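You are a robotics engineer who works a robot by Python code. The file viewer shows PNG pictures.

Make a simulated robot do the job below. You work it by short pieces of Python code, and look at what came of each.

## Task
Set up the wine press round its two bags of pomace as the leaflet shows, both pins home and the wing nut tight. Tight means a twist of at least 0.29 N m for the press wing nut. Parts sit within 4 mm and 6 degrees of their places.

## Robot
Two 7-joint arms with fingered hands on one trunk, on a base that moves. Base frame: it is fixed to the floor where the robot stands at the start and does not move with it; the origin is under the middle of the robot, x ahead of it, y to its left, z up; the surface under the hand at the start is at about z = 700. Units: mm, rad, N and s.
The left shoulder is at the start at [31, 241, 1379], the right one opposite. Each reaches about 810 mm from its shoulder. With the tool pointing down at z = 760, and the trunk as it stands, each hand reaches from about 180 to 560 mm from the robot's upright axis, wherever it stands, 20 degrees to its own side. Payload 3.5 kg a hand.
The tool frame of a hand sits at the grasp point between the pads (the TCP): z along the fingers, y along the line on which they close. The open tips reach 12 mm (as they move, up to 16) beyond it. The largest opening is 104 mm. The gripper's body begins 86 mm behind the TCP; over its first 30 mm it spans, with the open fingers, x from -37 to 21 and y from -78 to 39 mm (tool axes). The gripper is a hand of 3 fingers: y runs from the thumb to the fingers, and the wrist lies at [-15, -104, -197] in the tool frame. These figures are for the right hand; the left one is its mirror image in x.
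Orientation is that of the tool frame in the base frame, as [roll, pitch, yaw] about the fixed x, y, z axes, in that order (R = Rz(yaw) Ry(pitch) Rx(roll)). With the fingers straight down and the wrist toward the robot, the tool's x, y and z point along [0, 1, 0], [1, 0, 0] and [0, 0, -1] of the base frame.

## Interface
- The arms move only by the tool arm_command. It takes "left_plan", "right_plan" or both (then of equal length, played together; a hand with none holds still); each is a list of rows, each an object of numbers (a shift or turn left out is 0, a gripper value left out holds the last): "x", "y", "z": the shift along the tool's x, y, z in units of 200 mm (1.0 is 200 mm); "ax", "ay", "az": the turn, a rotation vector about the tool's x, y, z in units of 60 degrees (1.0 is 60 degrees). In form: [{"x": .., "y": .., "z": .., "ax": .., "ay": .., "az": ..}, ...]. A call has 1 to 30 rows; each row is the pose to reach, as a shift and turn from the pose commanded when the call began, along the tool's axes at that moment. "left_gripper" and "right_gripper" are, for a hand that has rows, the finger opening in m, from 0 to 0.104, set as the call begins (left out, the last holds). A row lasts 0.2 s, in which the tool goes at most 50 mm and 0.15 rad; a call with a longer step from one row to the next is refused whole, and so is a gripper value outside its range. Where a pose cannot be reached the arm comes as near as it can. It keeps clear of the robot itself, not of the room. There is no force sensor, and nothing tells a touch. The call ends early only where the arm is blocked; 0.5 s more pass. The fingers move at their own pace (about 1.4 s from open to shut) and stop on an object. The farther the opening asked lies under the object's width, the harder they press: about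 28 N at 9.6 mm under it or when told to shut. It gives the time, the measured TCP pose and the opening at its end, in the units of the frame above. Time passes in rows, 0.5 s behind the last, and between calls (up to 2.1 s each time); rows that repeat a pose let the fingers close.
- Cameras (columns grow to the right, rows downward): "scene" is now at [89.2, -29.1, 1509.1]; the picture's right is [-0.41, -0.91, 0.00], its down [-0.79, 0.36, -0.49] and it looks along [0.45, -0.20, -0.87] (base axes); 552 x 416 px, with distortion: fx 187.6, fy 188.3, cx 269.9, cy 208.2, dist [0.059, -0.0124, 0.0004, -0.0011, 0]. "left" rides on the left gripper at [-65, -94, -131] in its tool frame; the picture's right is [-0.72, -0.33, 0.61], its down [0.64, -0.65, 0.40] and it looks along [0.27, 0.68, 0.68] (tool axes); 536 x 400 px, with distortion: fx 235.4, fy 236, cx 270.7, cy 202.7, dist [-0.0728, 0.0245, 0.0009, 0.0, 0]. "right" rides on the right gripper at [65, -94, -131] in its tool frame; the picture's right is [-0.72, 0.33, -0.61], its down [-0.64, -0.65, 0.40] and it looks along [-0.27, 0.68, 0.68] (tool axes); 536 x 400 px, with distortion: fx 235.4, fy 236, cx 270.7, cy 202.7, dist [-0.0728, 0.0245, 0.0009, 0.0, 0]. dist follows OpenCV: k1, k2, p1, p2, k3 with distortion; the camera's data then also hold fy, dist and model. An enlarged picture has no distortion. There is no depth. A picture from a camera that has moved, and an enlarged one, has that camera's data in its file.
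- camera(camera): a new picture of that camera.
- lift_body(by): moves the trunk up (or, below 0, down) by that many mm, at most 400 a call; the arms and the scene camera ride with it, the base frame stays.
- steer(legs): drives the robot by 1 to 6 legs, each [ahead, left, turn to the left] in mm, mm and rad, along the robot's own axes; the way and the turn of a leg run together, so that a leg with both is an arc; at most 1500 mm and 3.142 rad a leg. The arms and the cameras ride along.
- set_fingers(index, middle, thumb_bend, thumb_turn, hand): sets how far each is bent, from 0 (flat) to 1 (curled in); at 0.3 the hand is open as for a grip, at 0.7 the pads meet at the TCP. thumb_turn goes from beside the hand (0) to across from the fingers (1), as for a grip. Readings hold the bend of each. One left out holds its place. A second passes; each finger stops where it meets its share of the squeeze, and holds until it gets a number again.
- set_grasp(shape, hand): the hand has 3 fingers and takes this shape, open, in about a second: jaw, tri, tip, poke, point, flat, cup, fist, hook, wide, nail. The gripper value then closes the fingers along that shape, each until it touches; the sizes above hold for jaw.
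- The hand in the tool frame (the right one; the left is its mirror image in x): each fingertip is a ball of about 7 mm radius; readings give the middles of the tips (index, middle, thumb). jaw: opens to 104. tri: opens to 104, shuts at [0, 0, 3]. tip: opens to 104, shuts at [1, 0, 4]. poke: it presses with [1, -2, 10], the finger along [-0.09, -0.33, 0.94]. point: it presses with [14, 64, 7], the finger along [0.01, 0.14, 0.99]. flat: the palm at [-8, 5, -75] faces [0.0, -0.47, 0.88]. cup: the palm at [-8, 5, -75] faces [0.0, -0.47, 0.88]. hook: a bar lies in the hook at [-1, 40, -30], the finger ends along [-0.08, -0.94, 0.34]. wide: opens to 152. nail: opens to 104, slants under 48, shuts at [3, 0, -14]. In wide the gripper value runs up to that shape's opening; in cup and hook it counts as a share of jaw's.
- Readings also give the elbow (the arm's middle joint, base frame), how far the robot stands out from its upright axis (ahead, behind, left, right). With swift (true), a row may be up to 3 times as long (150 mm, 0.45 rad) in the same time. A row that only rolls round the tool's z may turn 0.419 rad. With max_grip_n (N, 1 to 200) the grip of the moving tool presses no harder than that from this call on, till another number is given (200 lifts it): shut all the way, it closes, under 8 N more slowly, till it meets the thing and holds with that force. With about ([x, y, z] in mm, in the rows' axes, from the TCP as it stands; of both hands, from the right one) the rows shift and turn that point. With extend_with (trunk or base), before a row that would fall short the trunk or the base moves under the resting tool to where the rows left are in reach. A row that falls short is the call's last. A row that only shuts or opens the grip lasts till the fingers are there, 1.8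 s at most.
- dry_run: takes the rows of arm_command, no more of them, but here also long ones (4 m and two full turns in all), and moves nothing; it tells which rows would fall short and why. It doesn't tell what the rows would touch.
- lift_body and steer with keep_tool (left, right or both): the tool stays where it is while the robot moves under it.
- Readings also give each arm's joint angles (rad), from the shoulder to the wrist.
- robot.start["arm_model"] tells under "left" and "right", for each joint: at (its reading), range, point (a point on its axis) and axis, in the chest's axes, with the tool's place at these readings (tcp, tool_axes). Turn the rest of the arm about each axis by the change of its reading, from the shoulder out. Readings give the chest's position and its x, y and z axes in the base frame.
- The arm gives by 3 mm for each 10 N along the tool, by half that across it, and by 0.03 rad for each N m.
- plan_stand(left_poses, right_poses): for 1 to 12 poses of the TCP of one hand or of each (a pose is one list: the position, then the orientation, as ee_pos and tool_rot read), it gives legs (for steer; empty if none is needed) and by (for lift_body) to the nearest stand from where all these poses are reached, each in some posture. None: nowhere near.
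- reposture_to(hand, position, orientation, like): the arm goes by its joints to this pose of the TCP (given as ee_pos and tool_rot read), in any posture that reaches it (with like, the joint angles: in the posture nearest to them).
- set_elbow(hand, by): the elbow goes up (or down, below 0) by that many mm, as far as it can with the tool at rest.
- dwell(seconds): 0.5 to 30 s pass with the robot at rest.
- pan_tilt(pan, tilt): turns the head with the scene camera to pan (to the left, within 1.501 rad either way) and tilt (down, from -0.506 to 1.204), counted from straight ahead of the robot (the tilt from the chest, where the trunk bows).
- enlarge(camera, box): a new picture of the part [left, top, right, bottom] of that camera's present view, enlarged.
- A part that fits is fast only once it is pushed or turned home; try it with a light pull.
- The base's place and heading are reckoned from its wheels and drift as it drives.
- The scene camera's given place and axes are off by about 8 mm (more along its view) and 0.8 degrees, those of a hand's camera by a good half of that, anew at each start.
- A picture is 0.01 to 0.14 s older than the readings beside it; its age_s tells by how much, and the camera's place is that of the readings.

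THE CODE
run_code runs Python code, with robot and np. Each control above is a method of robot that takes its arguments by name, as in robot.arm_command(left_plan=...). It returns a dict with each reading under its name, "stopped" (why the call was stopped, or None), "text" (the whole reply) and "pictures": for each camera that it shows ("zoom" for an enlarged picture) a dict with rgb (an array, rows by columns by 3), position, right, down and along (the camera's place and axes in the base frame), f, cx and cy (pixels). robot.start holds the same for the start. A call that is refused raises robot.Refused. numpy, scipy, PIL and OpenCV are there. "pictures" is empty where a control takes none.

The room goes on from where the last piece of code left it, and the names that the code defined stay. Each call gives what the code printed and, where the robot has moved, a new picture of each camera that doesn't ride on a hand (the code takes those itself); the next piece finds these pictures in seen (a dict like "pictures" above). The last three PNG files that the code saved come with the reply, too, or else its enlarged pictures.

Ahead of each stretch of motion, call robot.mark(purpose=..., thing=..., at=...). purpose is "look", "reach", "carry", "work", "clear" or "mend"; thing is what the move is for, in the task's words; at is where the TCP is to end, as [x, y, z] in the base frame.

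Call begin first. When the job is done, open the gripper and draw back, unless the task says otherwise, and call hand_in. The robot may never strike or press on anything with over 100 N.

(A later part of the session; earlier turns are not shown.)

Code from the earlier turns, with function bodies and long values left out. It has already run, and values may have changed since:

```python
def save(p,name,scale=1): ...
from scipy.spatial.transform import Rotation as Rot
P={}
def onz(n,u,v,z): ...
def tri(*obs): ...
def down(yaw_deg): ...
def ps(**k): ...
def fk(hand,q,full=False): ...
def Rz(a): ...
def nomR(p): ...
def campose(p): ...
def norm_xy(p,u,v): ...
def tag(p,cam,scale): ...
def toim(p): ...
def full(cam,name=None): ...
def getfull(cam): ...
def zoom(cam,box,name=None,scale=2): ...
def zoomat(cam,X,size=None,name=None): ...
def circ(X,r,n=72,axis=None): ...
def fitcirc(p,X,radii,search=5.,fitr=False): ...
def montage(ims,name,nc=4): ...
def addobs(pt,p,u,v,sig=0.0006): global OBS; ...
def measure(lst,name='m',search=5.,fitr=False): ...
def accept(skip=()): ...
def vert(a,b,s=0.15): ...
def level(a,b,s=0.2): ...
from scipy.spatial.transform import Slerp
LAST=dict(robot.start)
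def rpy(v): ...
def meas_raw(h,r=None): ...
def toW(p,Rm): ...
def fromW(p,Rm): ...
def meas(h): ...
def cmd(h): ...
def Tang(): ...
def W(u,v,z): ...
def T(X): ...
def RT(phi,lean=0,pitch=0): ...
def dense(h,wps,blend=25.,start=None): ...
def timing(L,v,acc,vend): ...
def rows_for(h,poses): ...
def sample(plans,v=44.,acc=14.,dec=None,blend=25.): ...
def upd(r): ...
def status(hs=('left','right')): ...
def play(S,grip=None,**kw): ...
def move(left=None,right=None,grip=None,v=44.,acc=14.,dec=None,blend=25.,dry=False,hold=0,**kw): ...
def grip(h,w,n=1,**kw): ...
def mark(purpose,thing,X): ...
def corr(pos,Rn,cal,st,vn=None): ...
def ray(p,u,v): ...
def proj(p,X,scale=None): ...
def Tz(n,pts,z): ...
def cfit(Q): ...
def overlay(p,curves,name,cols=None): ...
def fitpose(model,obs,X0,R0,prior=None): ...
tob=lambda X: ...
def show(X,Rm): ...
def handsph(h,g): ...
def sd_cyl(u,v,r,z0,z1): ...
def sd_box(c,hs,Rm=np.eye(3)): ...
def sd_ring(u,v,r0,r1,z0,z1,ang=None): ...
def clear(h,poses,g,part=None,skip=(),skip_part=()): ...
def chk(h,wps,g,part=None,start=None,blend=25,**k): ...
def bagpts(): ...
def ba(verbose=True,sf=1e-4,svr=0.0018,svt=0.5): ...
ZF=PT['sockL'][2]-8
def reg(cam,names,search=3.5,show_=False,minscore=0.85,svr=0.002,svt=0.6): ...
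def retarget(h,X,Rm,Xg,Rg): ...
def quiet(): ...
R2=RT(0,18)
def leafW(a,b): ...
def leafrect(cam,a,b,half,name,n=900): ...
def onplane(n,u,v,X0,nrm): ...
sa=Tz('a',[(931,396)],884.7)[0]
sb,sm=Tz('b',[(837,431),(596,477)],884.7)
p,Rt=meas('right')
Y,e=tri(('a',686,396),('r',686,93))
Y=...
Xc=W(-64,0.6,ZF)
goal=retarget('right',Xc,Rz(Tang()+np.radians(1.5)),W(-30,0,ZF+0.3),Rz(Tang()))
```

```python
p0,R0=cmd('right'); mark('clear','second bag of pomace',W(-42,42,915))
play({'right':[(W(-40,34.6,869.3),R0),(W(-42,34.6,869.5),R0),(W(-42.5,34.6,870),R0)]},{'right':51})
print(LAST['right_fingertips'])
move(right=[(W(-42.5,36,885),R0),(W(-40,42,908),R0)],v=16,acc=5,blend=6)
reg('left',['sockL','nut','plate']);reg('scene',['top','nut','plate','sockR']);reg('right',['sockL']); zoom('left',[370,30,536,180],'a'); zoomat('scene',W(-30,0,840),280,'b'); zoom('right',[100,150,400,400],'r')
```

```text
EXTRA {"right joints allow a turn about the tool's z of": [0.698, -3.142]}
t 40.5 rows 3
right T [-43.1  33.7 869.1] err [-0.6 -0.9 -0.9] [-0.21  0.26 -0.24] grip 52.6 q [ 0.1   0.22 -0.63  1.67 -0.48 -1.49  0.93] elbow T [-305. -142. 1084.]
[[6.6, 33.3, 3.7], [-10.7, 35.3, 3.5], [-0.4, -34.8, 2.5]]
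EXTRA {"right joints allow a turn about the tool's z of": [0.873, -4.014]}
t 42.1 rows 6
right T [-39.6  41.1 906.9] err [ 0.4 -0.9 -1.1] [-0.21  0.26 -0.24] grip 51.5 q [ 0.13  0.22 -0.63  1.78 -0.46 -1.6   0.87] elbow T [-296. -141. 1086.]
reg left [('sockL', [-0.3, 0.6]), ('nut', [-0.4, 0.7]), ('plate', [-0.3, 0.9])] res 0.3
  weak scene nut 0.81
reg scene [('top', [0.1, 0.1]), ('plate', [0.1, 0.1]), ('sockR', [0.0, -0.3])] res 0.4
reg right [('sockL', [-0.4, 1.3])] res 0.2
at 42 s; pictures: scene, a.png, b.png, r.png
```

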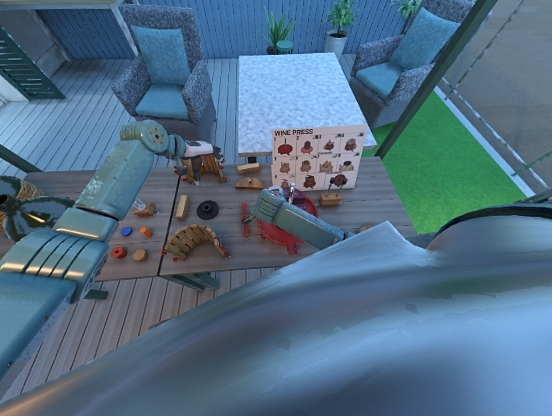

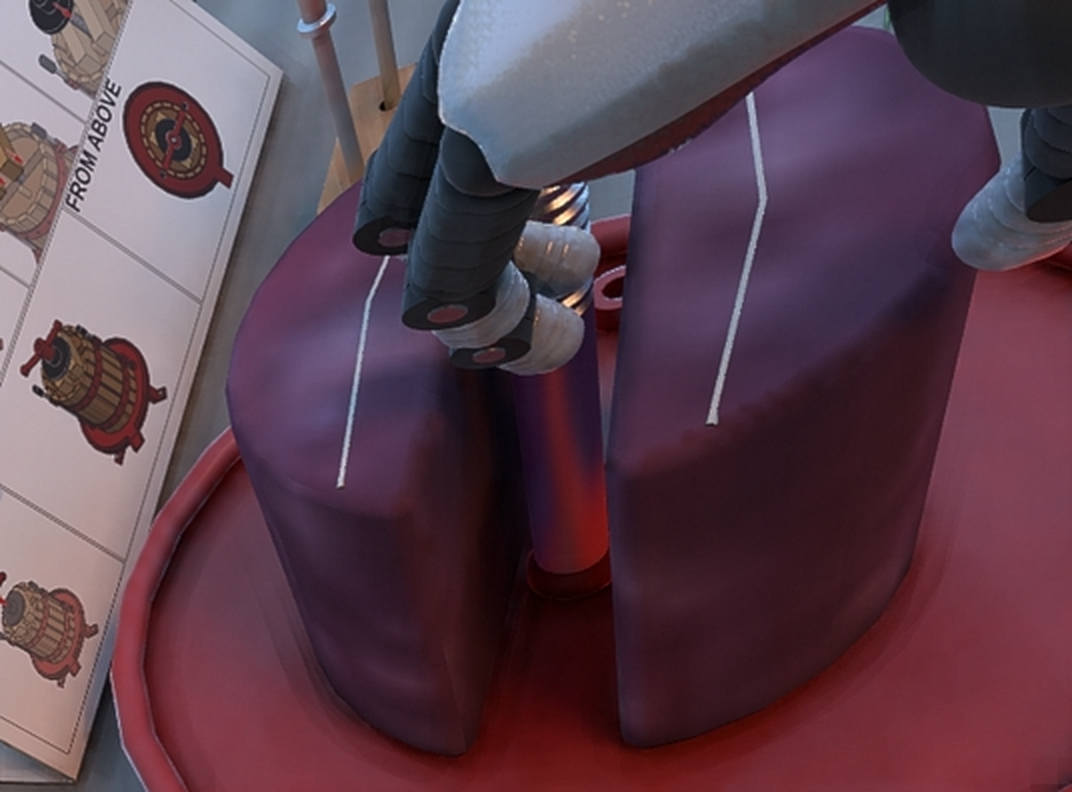

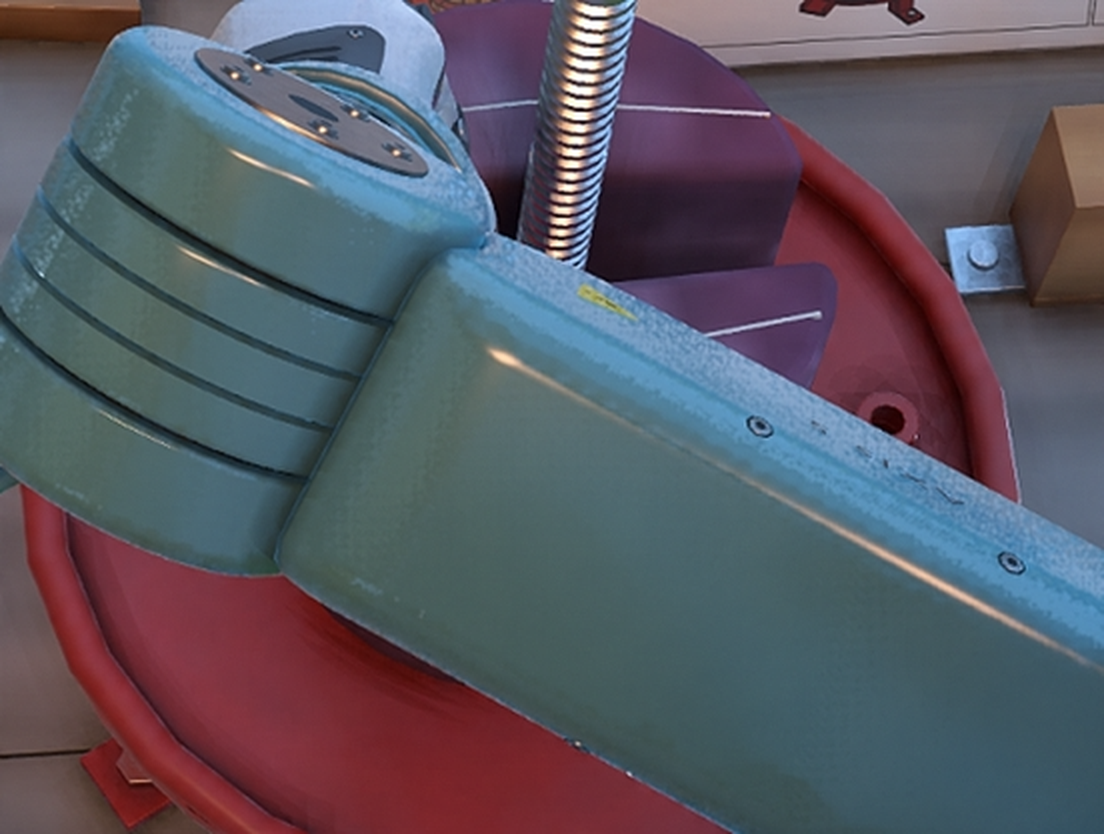

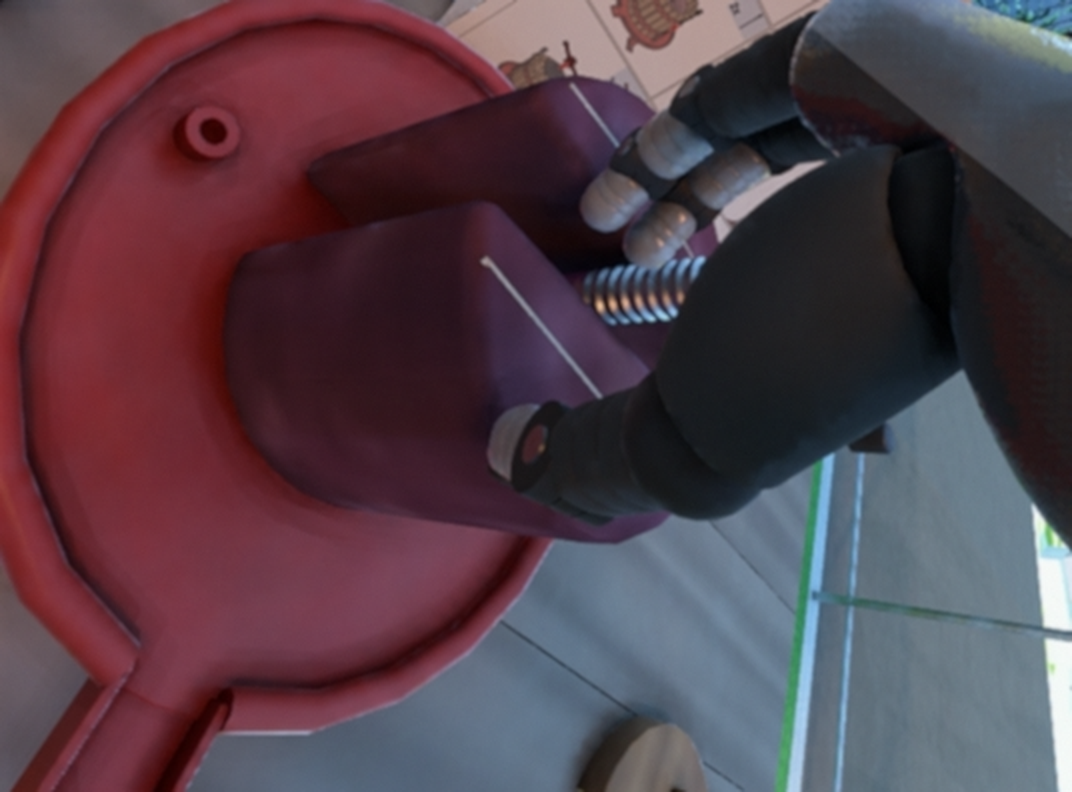

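```python
print('rear',Tz('a',[(340,487),(368,300)],884.7),Tz('b',[(769,114)],884.7),Tz('r',[(572,84)],884.7))
print('front',Tz('a',[(712,424),(763,201)],884.7),Tz('b',[(820,315)],884.7),Tz('r',[(485,261)],884.7))
quiet()
```

```text
rear [[32.04 62.54]
 [36.53  1.32]] [[ 28.5  -57.16]] [[32.34 62.36]]
front [[-35.98  59.47]
 [-38.58  -0.83]] [[-30.01 -60.3 ]] [[-36.25  58.9 ]]
at 42 s; pictures: q.png
```

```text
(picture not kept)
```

```python
mark('mend','second bag of pomace',W(-38,35,873))
move(right=[(W(-43.5,36,890),R2),(W(-43.5,35,873),R2)],grip={'right':57},v=16,acc=6,dec=3,blend=6)
grip('right',0); print(LAST['right_fingertips'])
zoom('left',[370,30,536,180],'a'); reg('left',['sockL','nut','plate']); reg('scene',['top','nut','plate']); zoomat('scene',W(-30,0,840),280,'b'); toim(P['a']).save('a.png')
```

```text
EXTRA {"right joints allow a turn about the tool's z of": [0.873, -3.316]}
t 43.5 rows 6
right T [-44.   34.9 872.4] err [-0.5 -0.1 -0.6] [-0.22  0.25 -0.02] grip 55.8 q [ 0.1   0.24 -0.64  1.7  -0.46 -1.48  0.91] elbow T [-301. -150. 1083.]
EXTRA {"right joints allow a turn about the tool's z of": [0.873, -3.316]}
t 45.0 rows 1
right T [-44.4  34.3 872.9] err [-0.9 -0.7 -0.1] [-0.11  0.3  -0.04] grip 39.8 q [ 0.1   0.24 -0.64  1.7  -0.46 -1.48  0.91] elbow T [-303. -147. 1086.]
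[[5.0, 27.6, 4.5], [-11.2, 30.2, 4.5], [-0.6, -27.5, 3.6]]
reg left [('sockL', [-0.3, 0.6]), ('nut', [-0.5, 0.6]), ('plate', [-0.4, 0.9])] res 0.9
reg scene [('top', [0.2, -0.0]), ('nut', [-0.1, -0.0]), ('plate', [-0.0, 0.1])] res 0.4
at 45 s; pictures: scene, b.png, a.png
```

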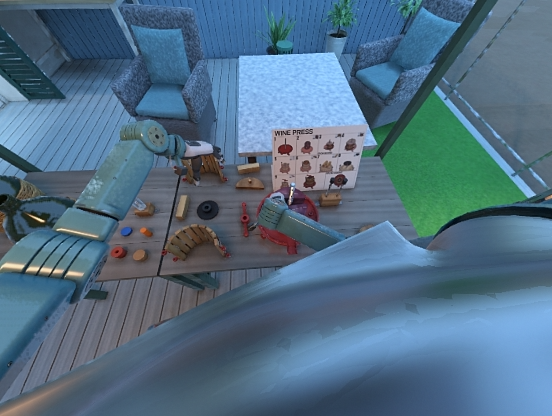

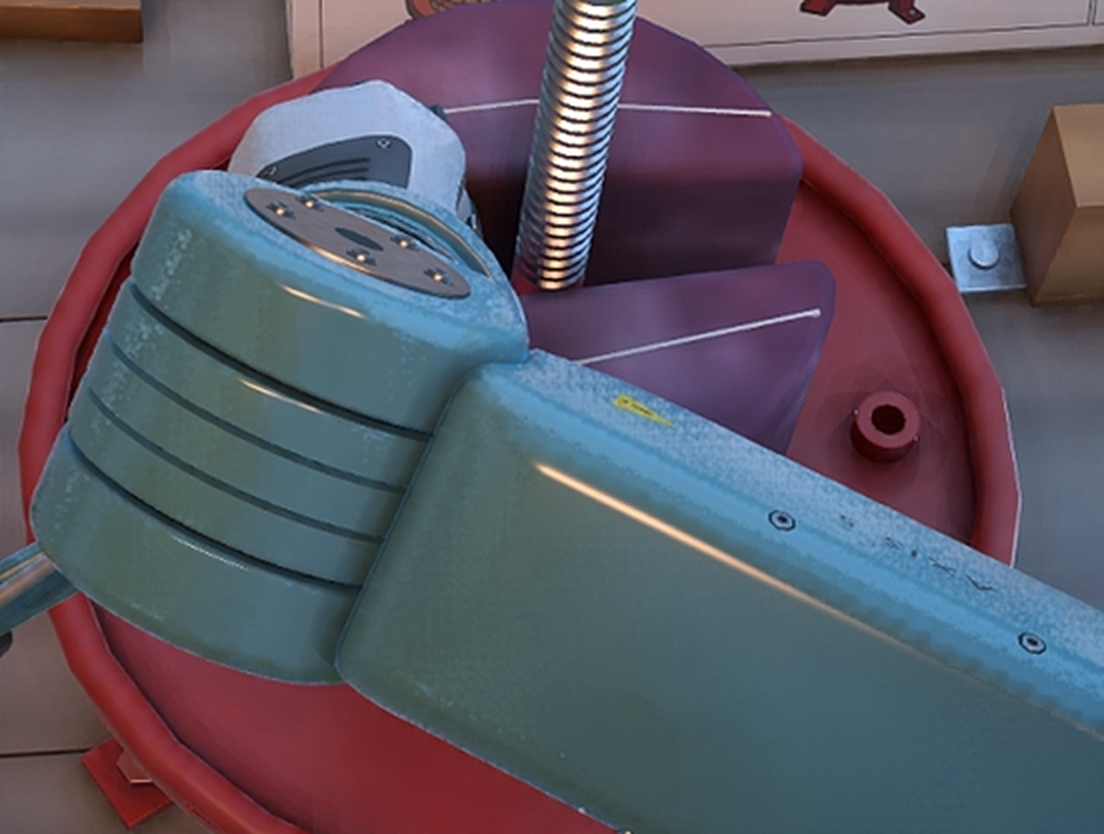

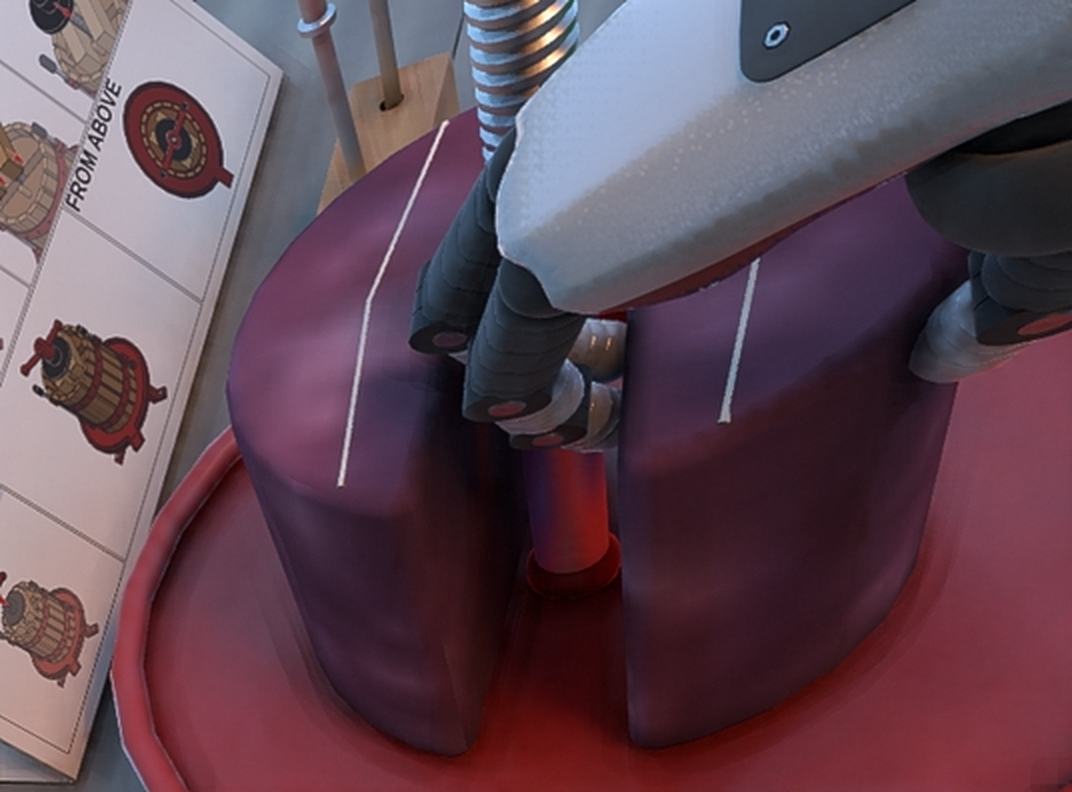

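```python
sa=Tz('a',[(724,421)],884.7)[0]; sb=Tz('b',[(818,312)],884.7)[0]; print(sa,sb)
def seampose(sa,sb):
    c=(sa+sb)/2; return c,np.arctan2(-(sa-sb)[0],(sa-sb)[1])
c,yw=seampose(sa,sb); print(c,np.degrees(yw))
goal=retarget('right',W(*c,ZF),Rz(Tang()+yw),W(-29.5,0,ZF),Rz(Tang())); print(T(goal[0]))
p0,R0=cmd('right'); up=np.array([0,0,5.])
play({'right':[(p0+up*.5,R0),(p0+up,R0),((p0+goal[0])/2+up,Slerp([0,1],Rot.from_matrix([R0,goal[1]]))(.5).as_matrix()),(goal[0]+up,goal[1]),(goal[0]+up*.7,goal[1]),(goal[0]+up*.1,goal[1])]})
reg('left',['sockL','nut','plate']); reg('scene',['top','nut','plate']); zoom('left',[370,30,536,180],'a'); zoomat('scene',W(-30,0,840),280,'b')
```

```text
[-37.63  59.26] [-29.32 -59.89]
[-33.48  -0.32] 3.9936257490089777
[-37.04  35.93 873.  ]
EXTRA {"right joints allow a turn about the tool's z of": [0.698, -3.142]}
t 46.4 rows 6
right T [-38.2  36.3 874. ] err [-1.2  0.4  0.5] [ 0.06 -0.09  0.25] grip 38.3 q [ 0.12  0.21 -0.62  1.66 -0.48 -1.51  0.94] elbow T [-301. -139. 1081.]
reg left [('sockL', [-0.3, 0.6]), ('nut', [-0.4, 0.6]), ('plate', [-0.3, 0.9])] res 0.6
reg scene [('top', [0.1, 0.0]), ('nut', [-0.2, -0.0]), ('plate', [-0.1, 0.1])] res 0.4
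at 46 s; pictures: scene, a.png, b.png
```

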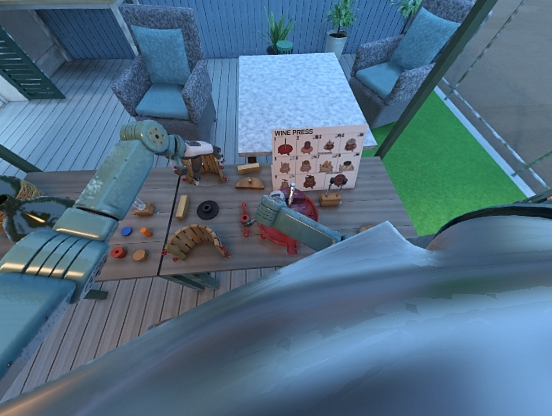

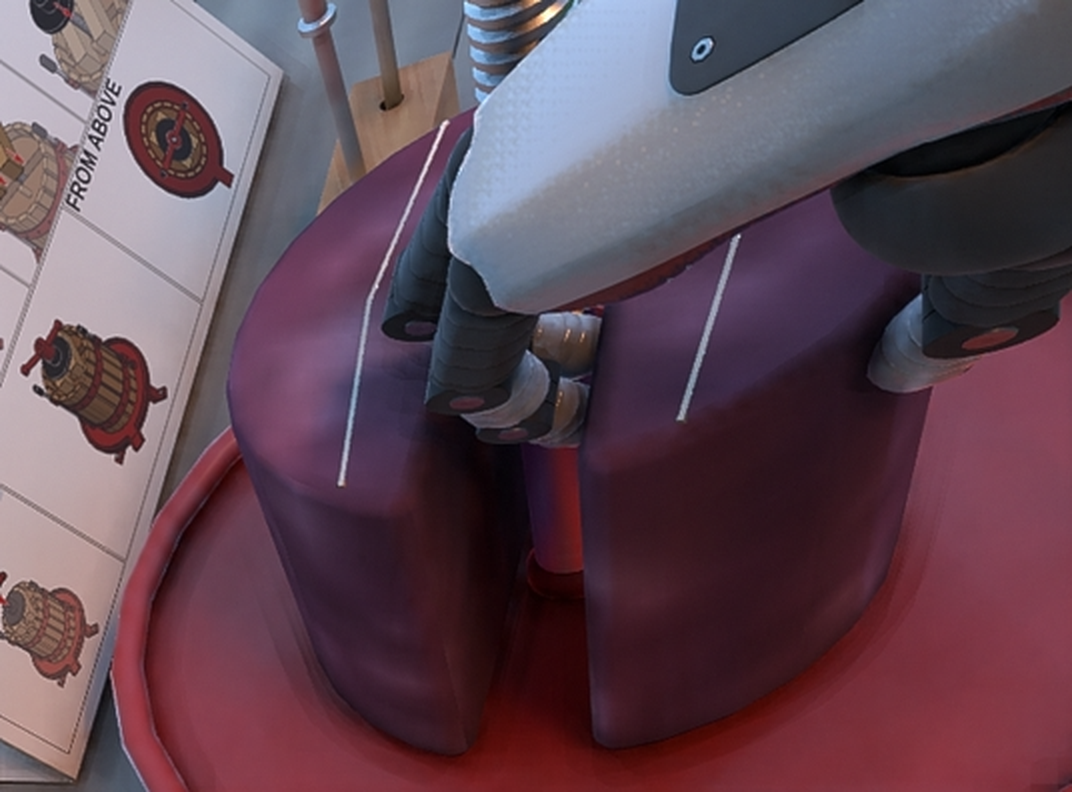

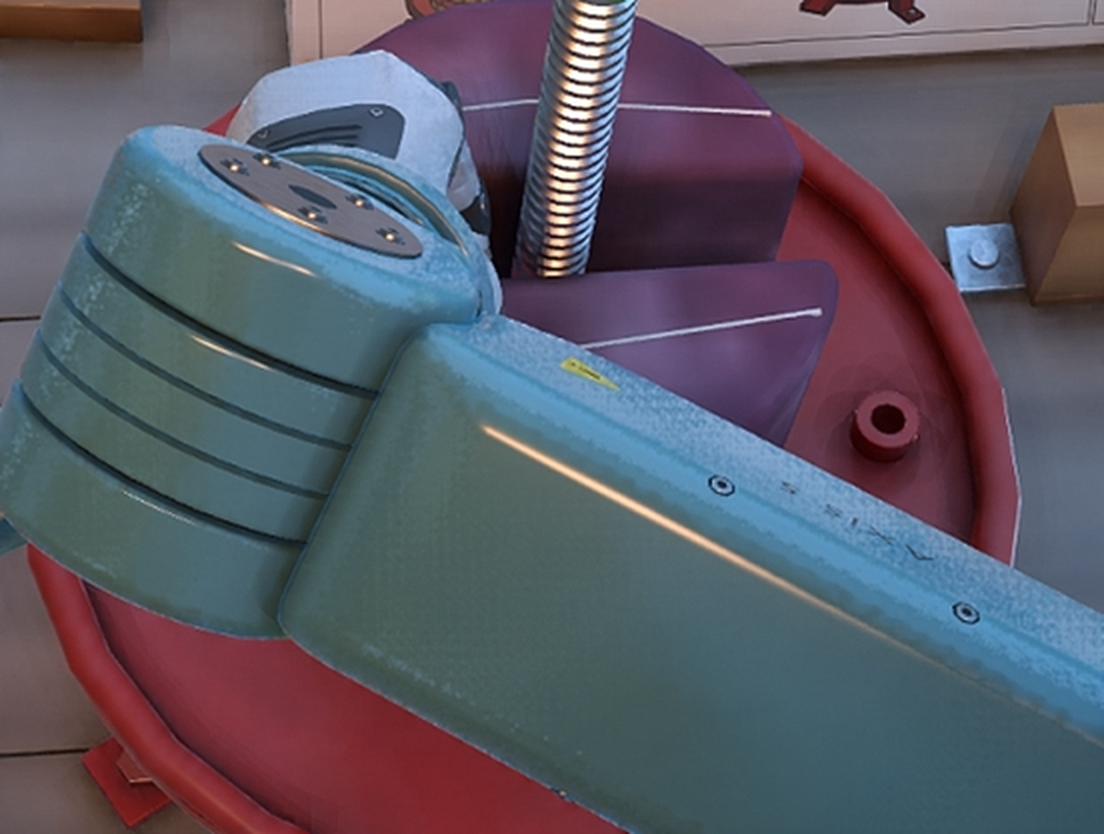

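```python
sa=Tz('a',[(682,419)],884.7)[0]; sb=Tz('b',[(820,312)],884.7)[0]; print(sa,sb)
p0,R0=cmd('right'); du=Rz(Tang())@np.array([1,0,0.])
mark('clear','second bag of pomace',p0+[0,0,25])
play({'right':[(p0-du*1,R0),(p0-du*2.5,R0),(p0-du*3,R0)]},{'right':50})
mark('mend','first bag of pomace',W(40,36,871))
R3=RT(-2,18)
wps=[(p0-du*3+[0,0,30],R0),(W(-10,42,915),R2),(W(39.5,38,905),R3),(W(39.5,36,871),R3)]
chk('right',wps,58,blend=10,skip=('bagR',))
move(right=wps[:2],v=25,acc=7,dec=20,blend=10) if False else None
S=sample({'right':wps},v=25,acc=7,dec=3,blend=10); k=next(i for i,q in enumerate(S['right']) if q[0][2]>897)
play({'right':S['right'][:k+1]}); play({'right':S['right'][k+1:]},{'right':59})
reg('left',['sockL','nut','plate']); reg('scene',['top','sockR','plate']); zoom('left',[370,30,536,180],'a'); zoomat('scene',W(-30,0,840),280,'b'); zoom('right',[100,150,400,400],'r')
```

```text
[-30.85  57.09] [-29.4  -60.26]
EXTRA {"right joints allow a turn about the tool's z of": [0.698, -3.142]}
t 47.5 rows 3
right T [-40.6  36.4 874.4] err [-0.5  0.5  0.9] [-0.11 -0.08  0.3 ] grip 52.1 q [ 0.11  0.21 -0.62  1.66 -0.49 -1.51  0.94] elbow T [-303. -140. 1083.]
clear (mm, step of 38, sphere): {('hand', 'spindle'): (5.6, 0, 10)}
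EXTRA {"right joints allow a turn about the tool's z of": [0.873, -4.014]}
t 48.5 rows 3
right T [-35.2  35.6 904.2] err [ 0.6 -1.2 -0.1] [-0.11 -0.13  0.21] grip 50.6 q [ 0.13  0.21 -0.61  1.76 -0.47 -1.59  0.87] elbow T [-297. -142. 1082.]
EXTRA {"right joints allow a turn about the tool's z of": [1.047, -2.269]}
t 50.6 rows 9
right T [ 40.4  35.6 871.1] err [ 0.9 -0.4  0.1] [-0.16  0.2   0.05] grip 58.6 q [ 0.32  0.21 -0.59  1.41 -0.36 -1.37  0.89] elbow T [-248. -121. 1100.]
reg left [('sockL', [-0.3, 0.6]), ('nut', [-0.5, 0.6]), ('plate', [-0.4, 0.8])] res 0.5
  weak scene sockR 0.18
reg scene [('top', [0.0, -0.0]), ('plate', [-0.1, 0.1])] res 0.1
at 51 s; pictures: scene, a.png, b.png, r.png
```

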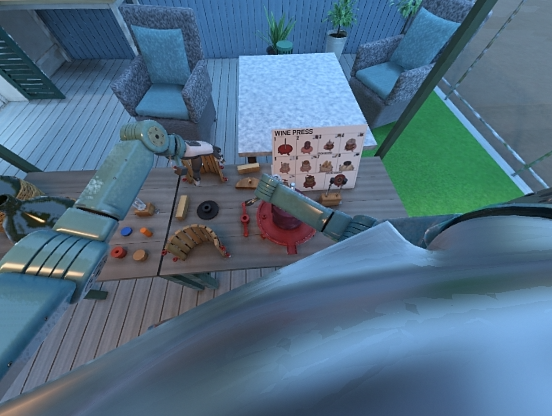

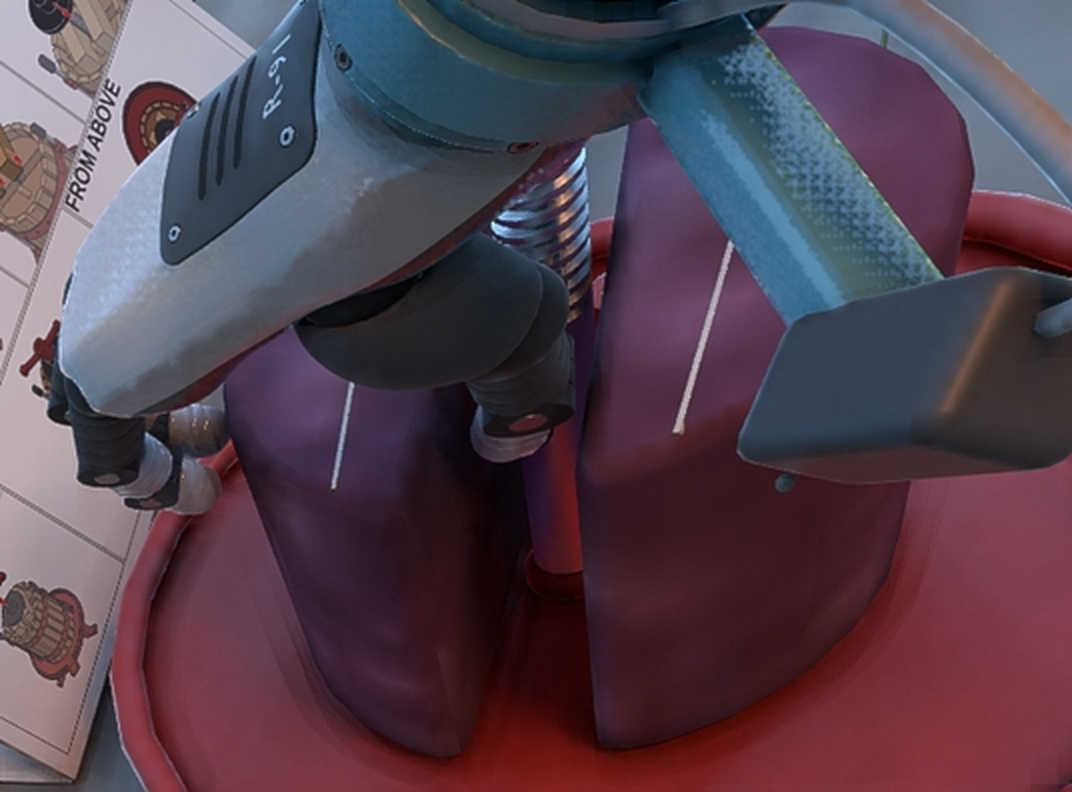

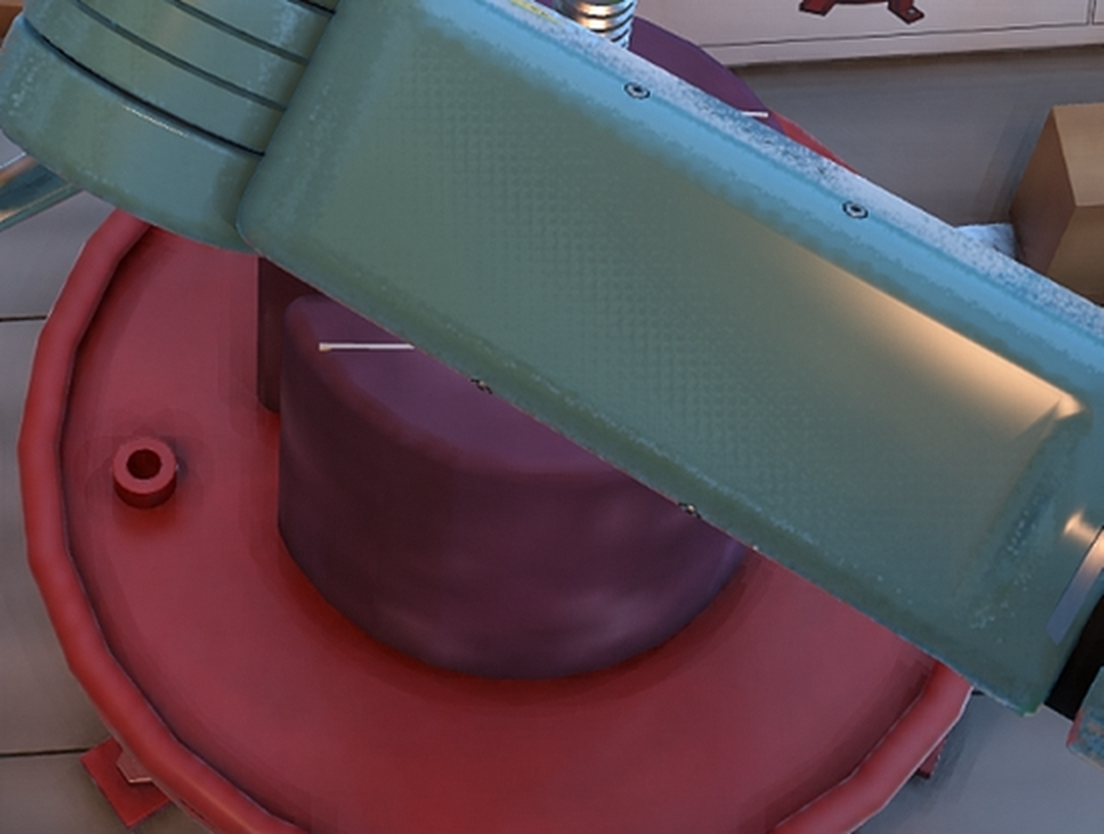

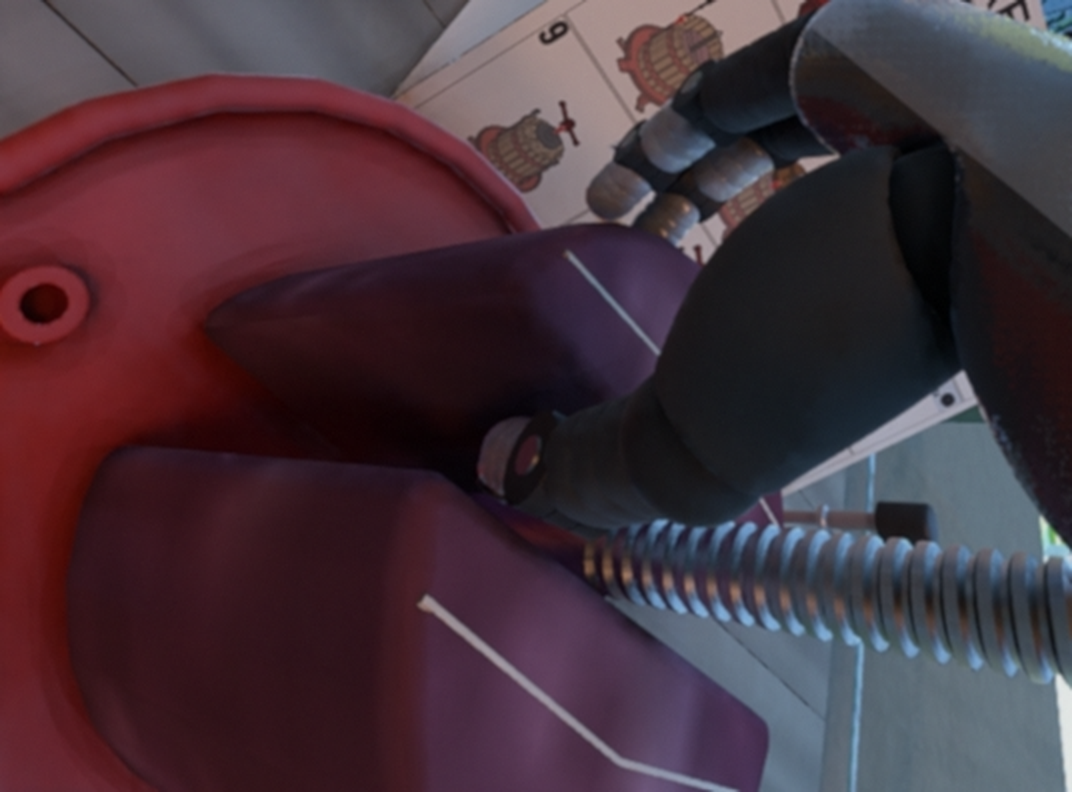

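```python
print('front',Tz('a',[(678,432)],884.7),Tz('b',[(321,347)],884.7))
grip('right',0); print(LAST['right_fingertips'])
reg('left',['sockL','nut','plate']); reg('scene',['top','sockL','plate']); zoom('left',[370,30,536,180],'a'); zoomat('scene',W(-30,0,840),280,'b')
```

```text
front [[-30.72  60.21]] [[-30.85  60.16]]
EXTRA {"right joints allow a turn about the tool's z of": [1.047, -2.269]}
t 51.7 rows 1
right T [ 40.2  35.7 870.9] err [ 0.7 -0.3 -0.1] [-0.16  0.2   0.05] grip 46.3 q [ 0.32  0.21 -0.59  1.41 -0.36 -1.37  0.88] elbow T [-248. -121. 1100.]
[[5.8, 27.5, 4.5], [-10.7, 34.8, 2.8], [-0.5, -29.7, 2.4]]
reg left [('sockL', [-0.2, 0.5]), ('nut', [-0.2, 0.6]), ('plate', [-0.3, 0.8])] res 0.4
reg scene [('top', [0.2, 0.0]), ('sockL', [0.1, -0.0]), ('plate', [0.0, 0.1])] res 0.2
at 52 s; pictures: scene, a.png, b.png
```

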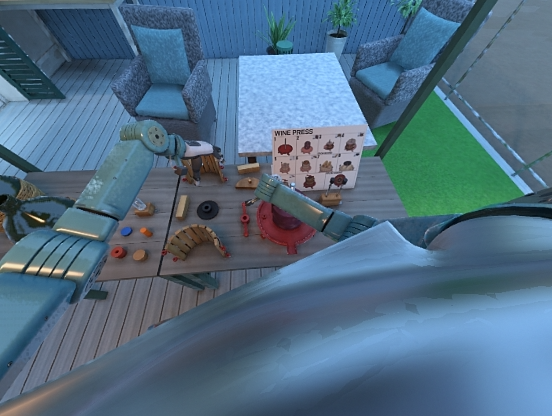

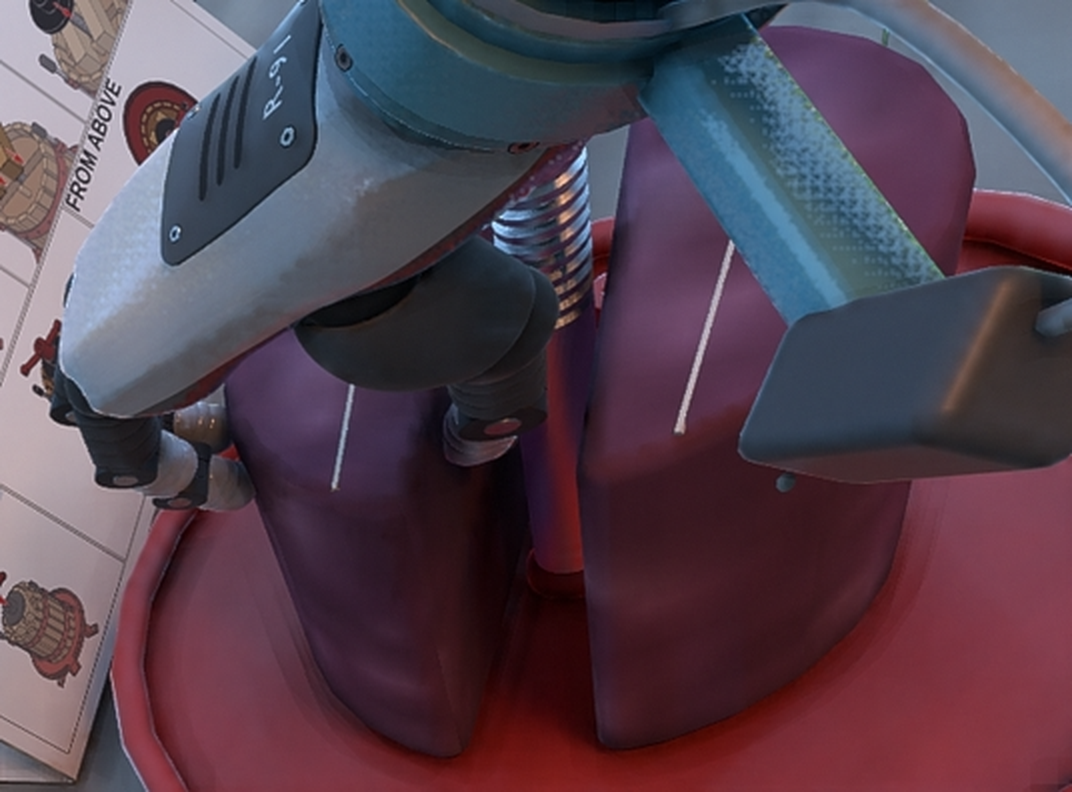

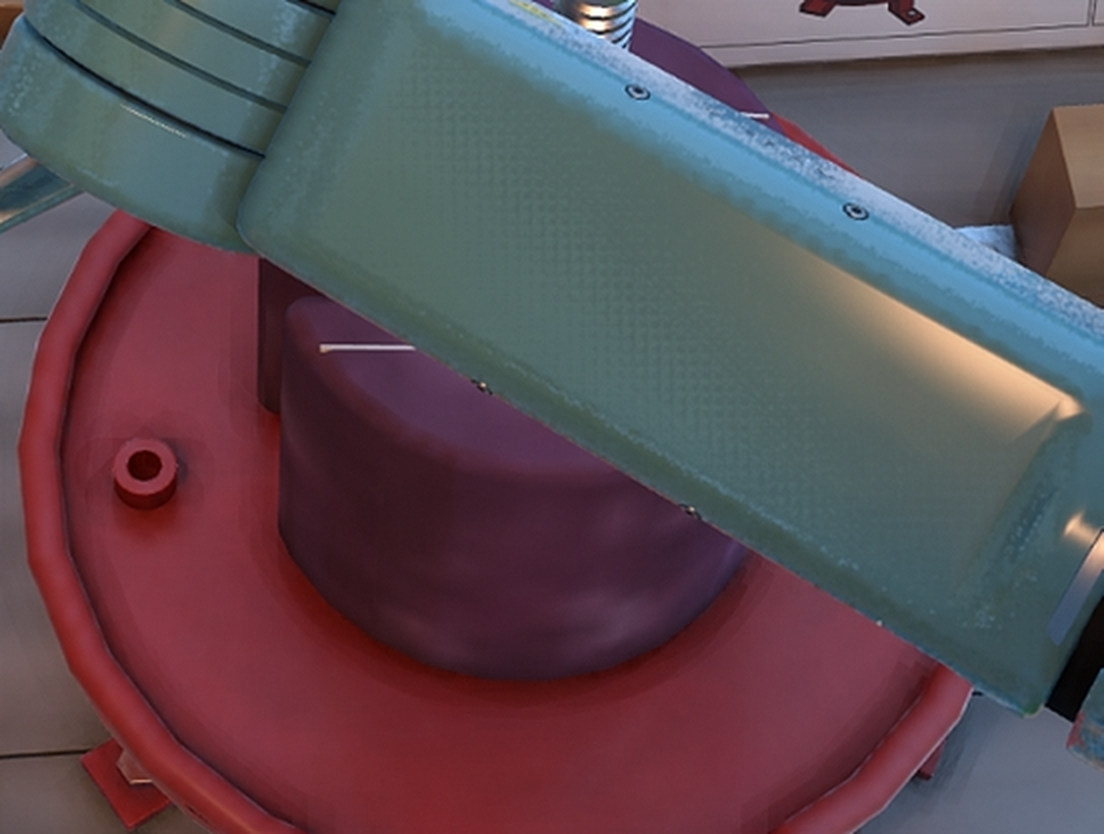

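```python
sa=Tz('a',[(334,489)],884.7)[0]; sb=Tz('b',[(768,115)],884.7)[0]; print(sa,sb); c,yw=seampose(sa,sb); print(c,np.degrees(yw))
goal=retarget('right',W(*c,ZF),Rz(Tang()+yw),W(29.5,-0.6,ZF),Rz(Tang())); print(T(goal[0]))
p0,R0=cmd('right'); up=np.array([0,0,2.5])
play({'right':[(p0+up,R0),((p0+goal[0])/2+up,Slerp([0,1],Rot.from_matrix([R0,goal[1]]))(.5).as_matrix()),(goal[0]+up,goal[1]),(goal[0]+up*.5,goal[1]),(goal[0],goal[1])]})
reg('left',['sockL','nut','plate']); reg('scene',['top','sockL','plate']); zoom('left',[370,30,536,180],'a'); zoomat('scene',W(-30,0,840),280,'b')
```

```text
[33.37 63.1 ] [ 28.32 -56.73]
[30.84  3.19] -2.409662926344342
[ 36.77  32.55 871.  ]
EXTRA {"right joints allow a turn about the tool's z of": [1.222, -2.269]}
t 53.0 rows 5
right T [ 36.7  32.8 871.4] err [-0.1  0.3  0.4] [0.01 0.14 0.07] grip 41.4 q [ 0.29  0.24 -0.59  1.45 -0.35 -1.35  0.86] elbow T [-251. -129. 1100.]
reg left [('sockL', [-0.2, 0.5]), ('nut', [-0.3, 0.6]), ('plate', [-0.3, 0.8])] res 0.7
reg scene [('top', [0.1, -0.1]), ('sockL', [0.1, -0.1]), ('plate', [0.0, -0.0])] res 0.2
at 53 s; pictures: scene, a.png, b.png
```

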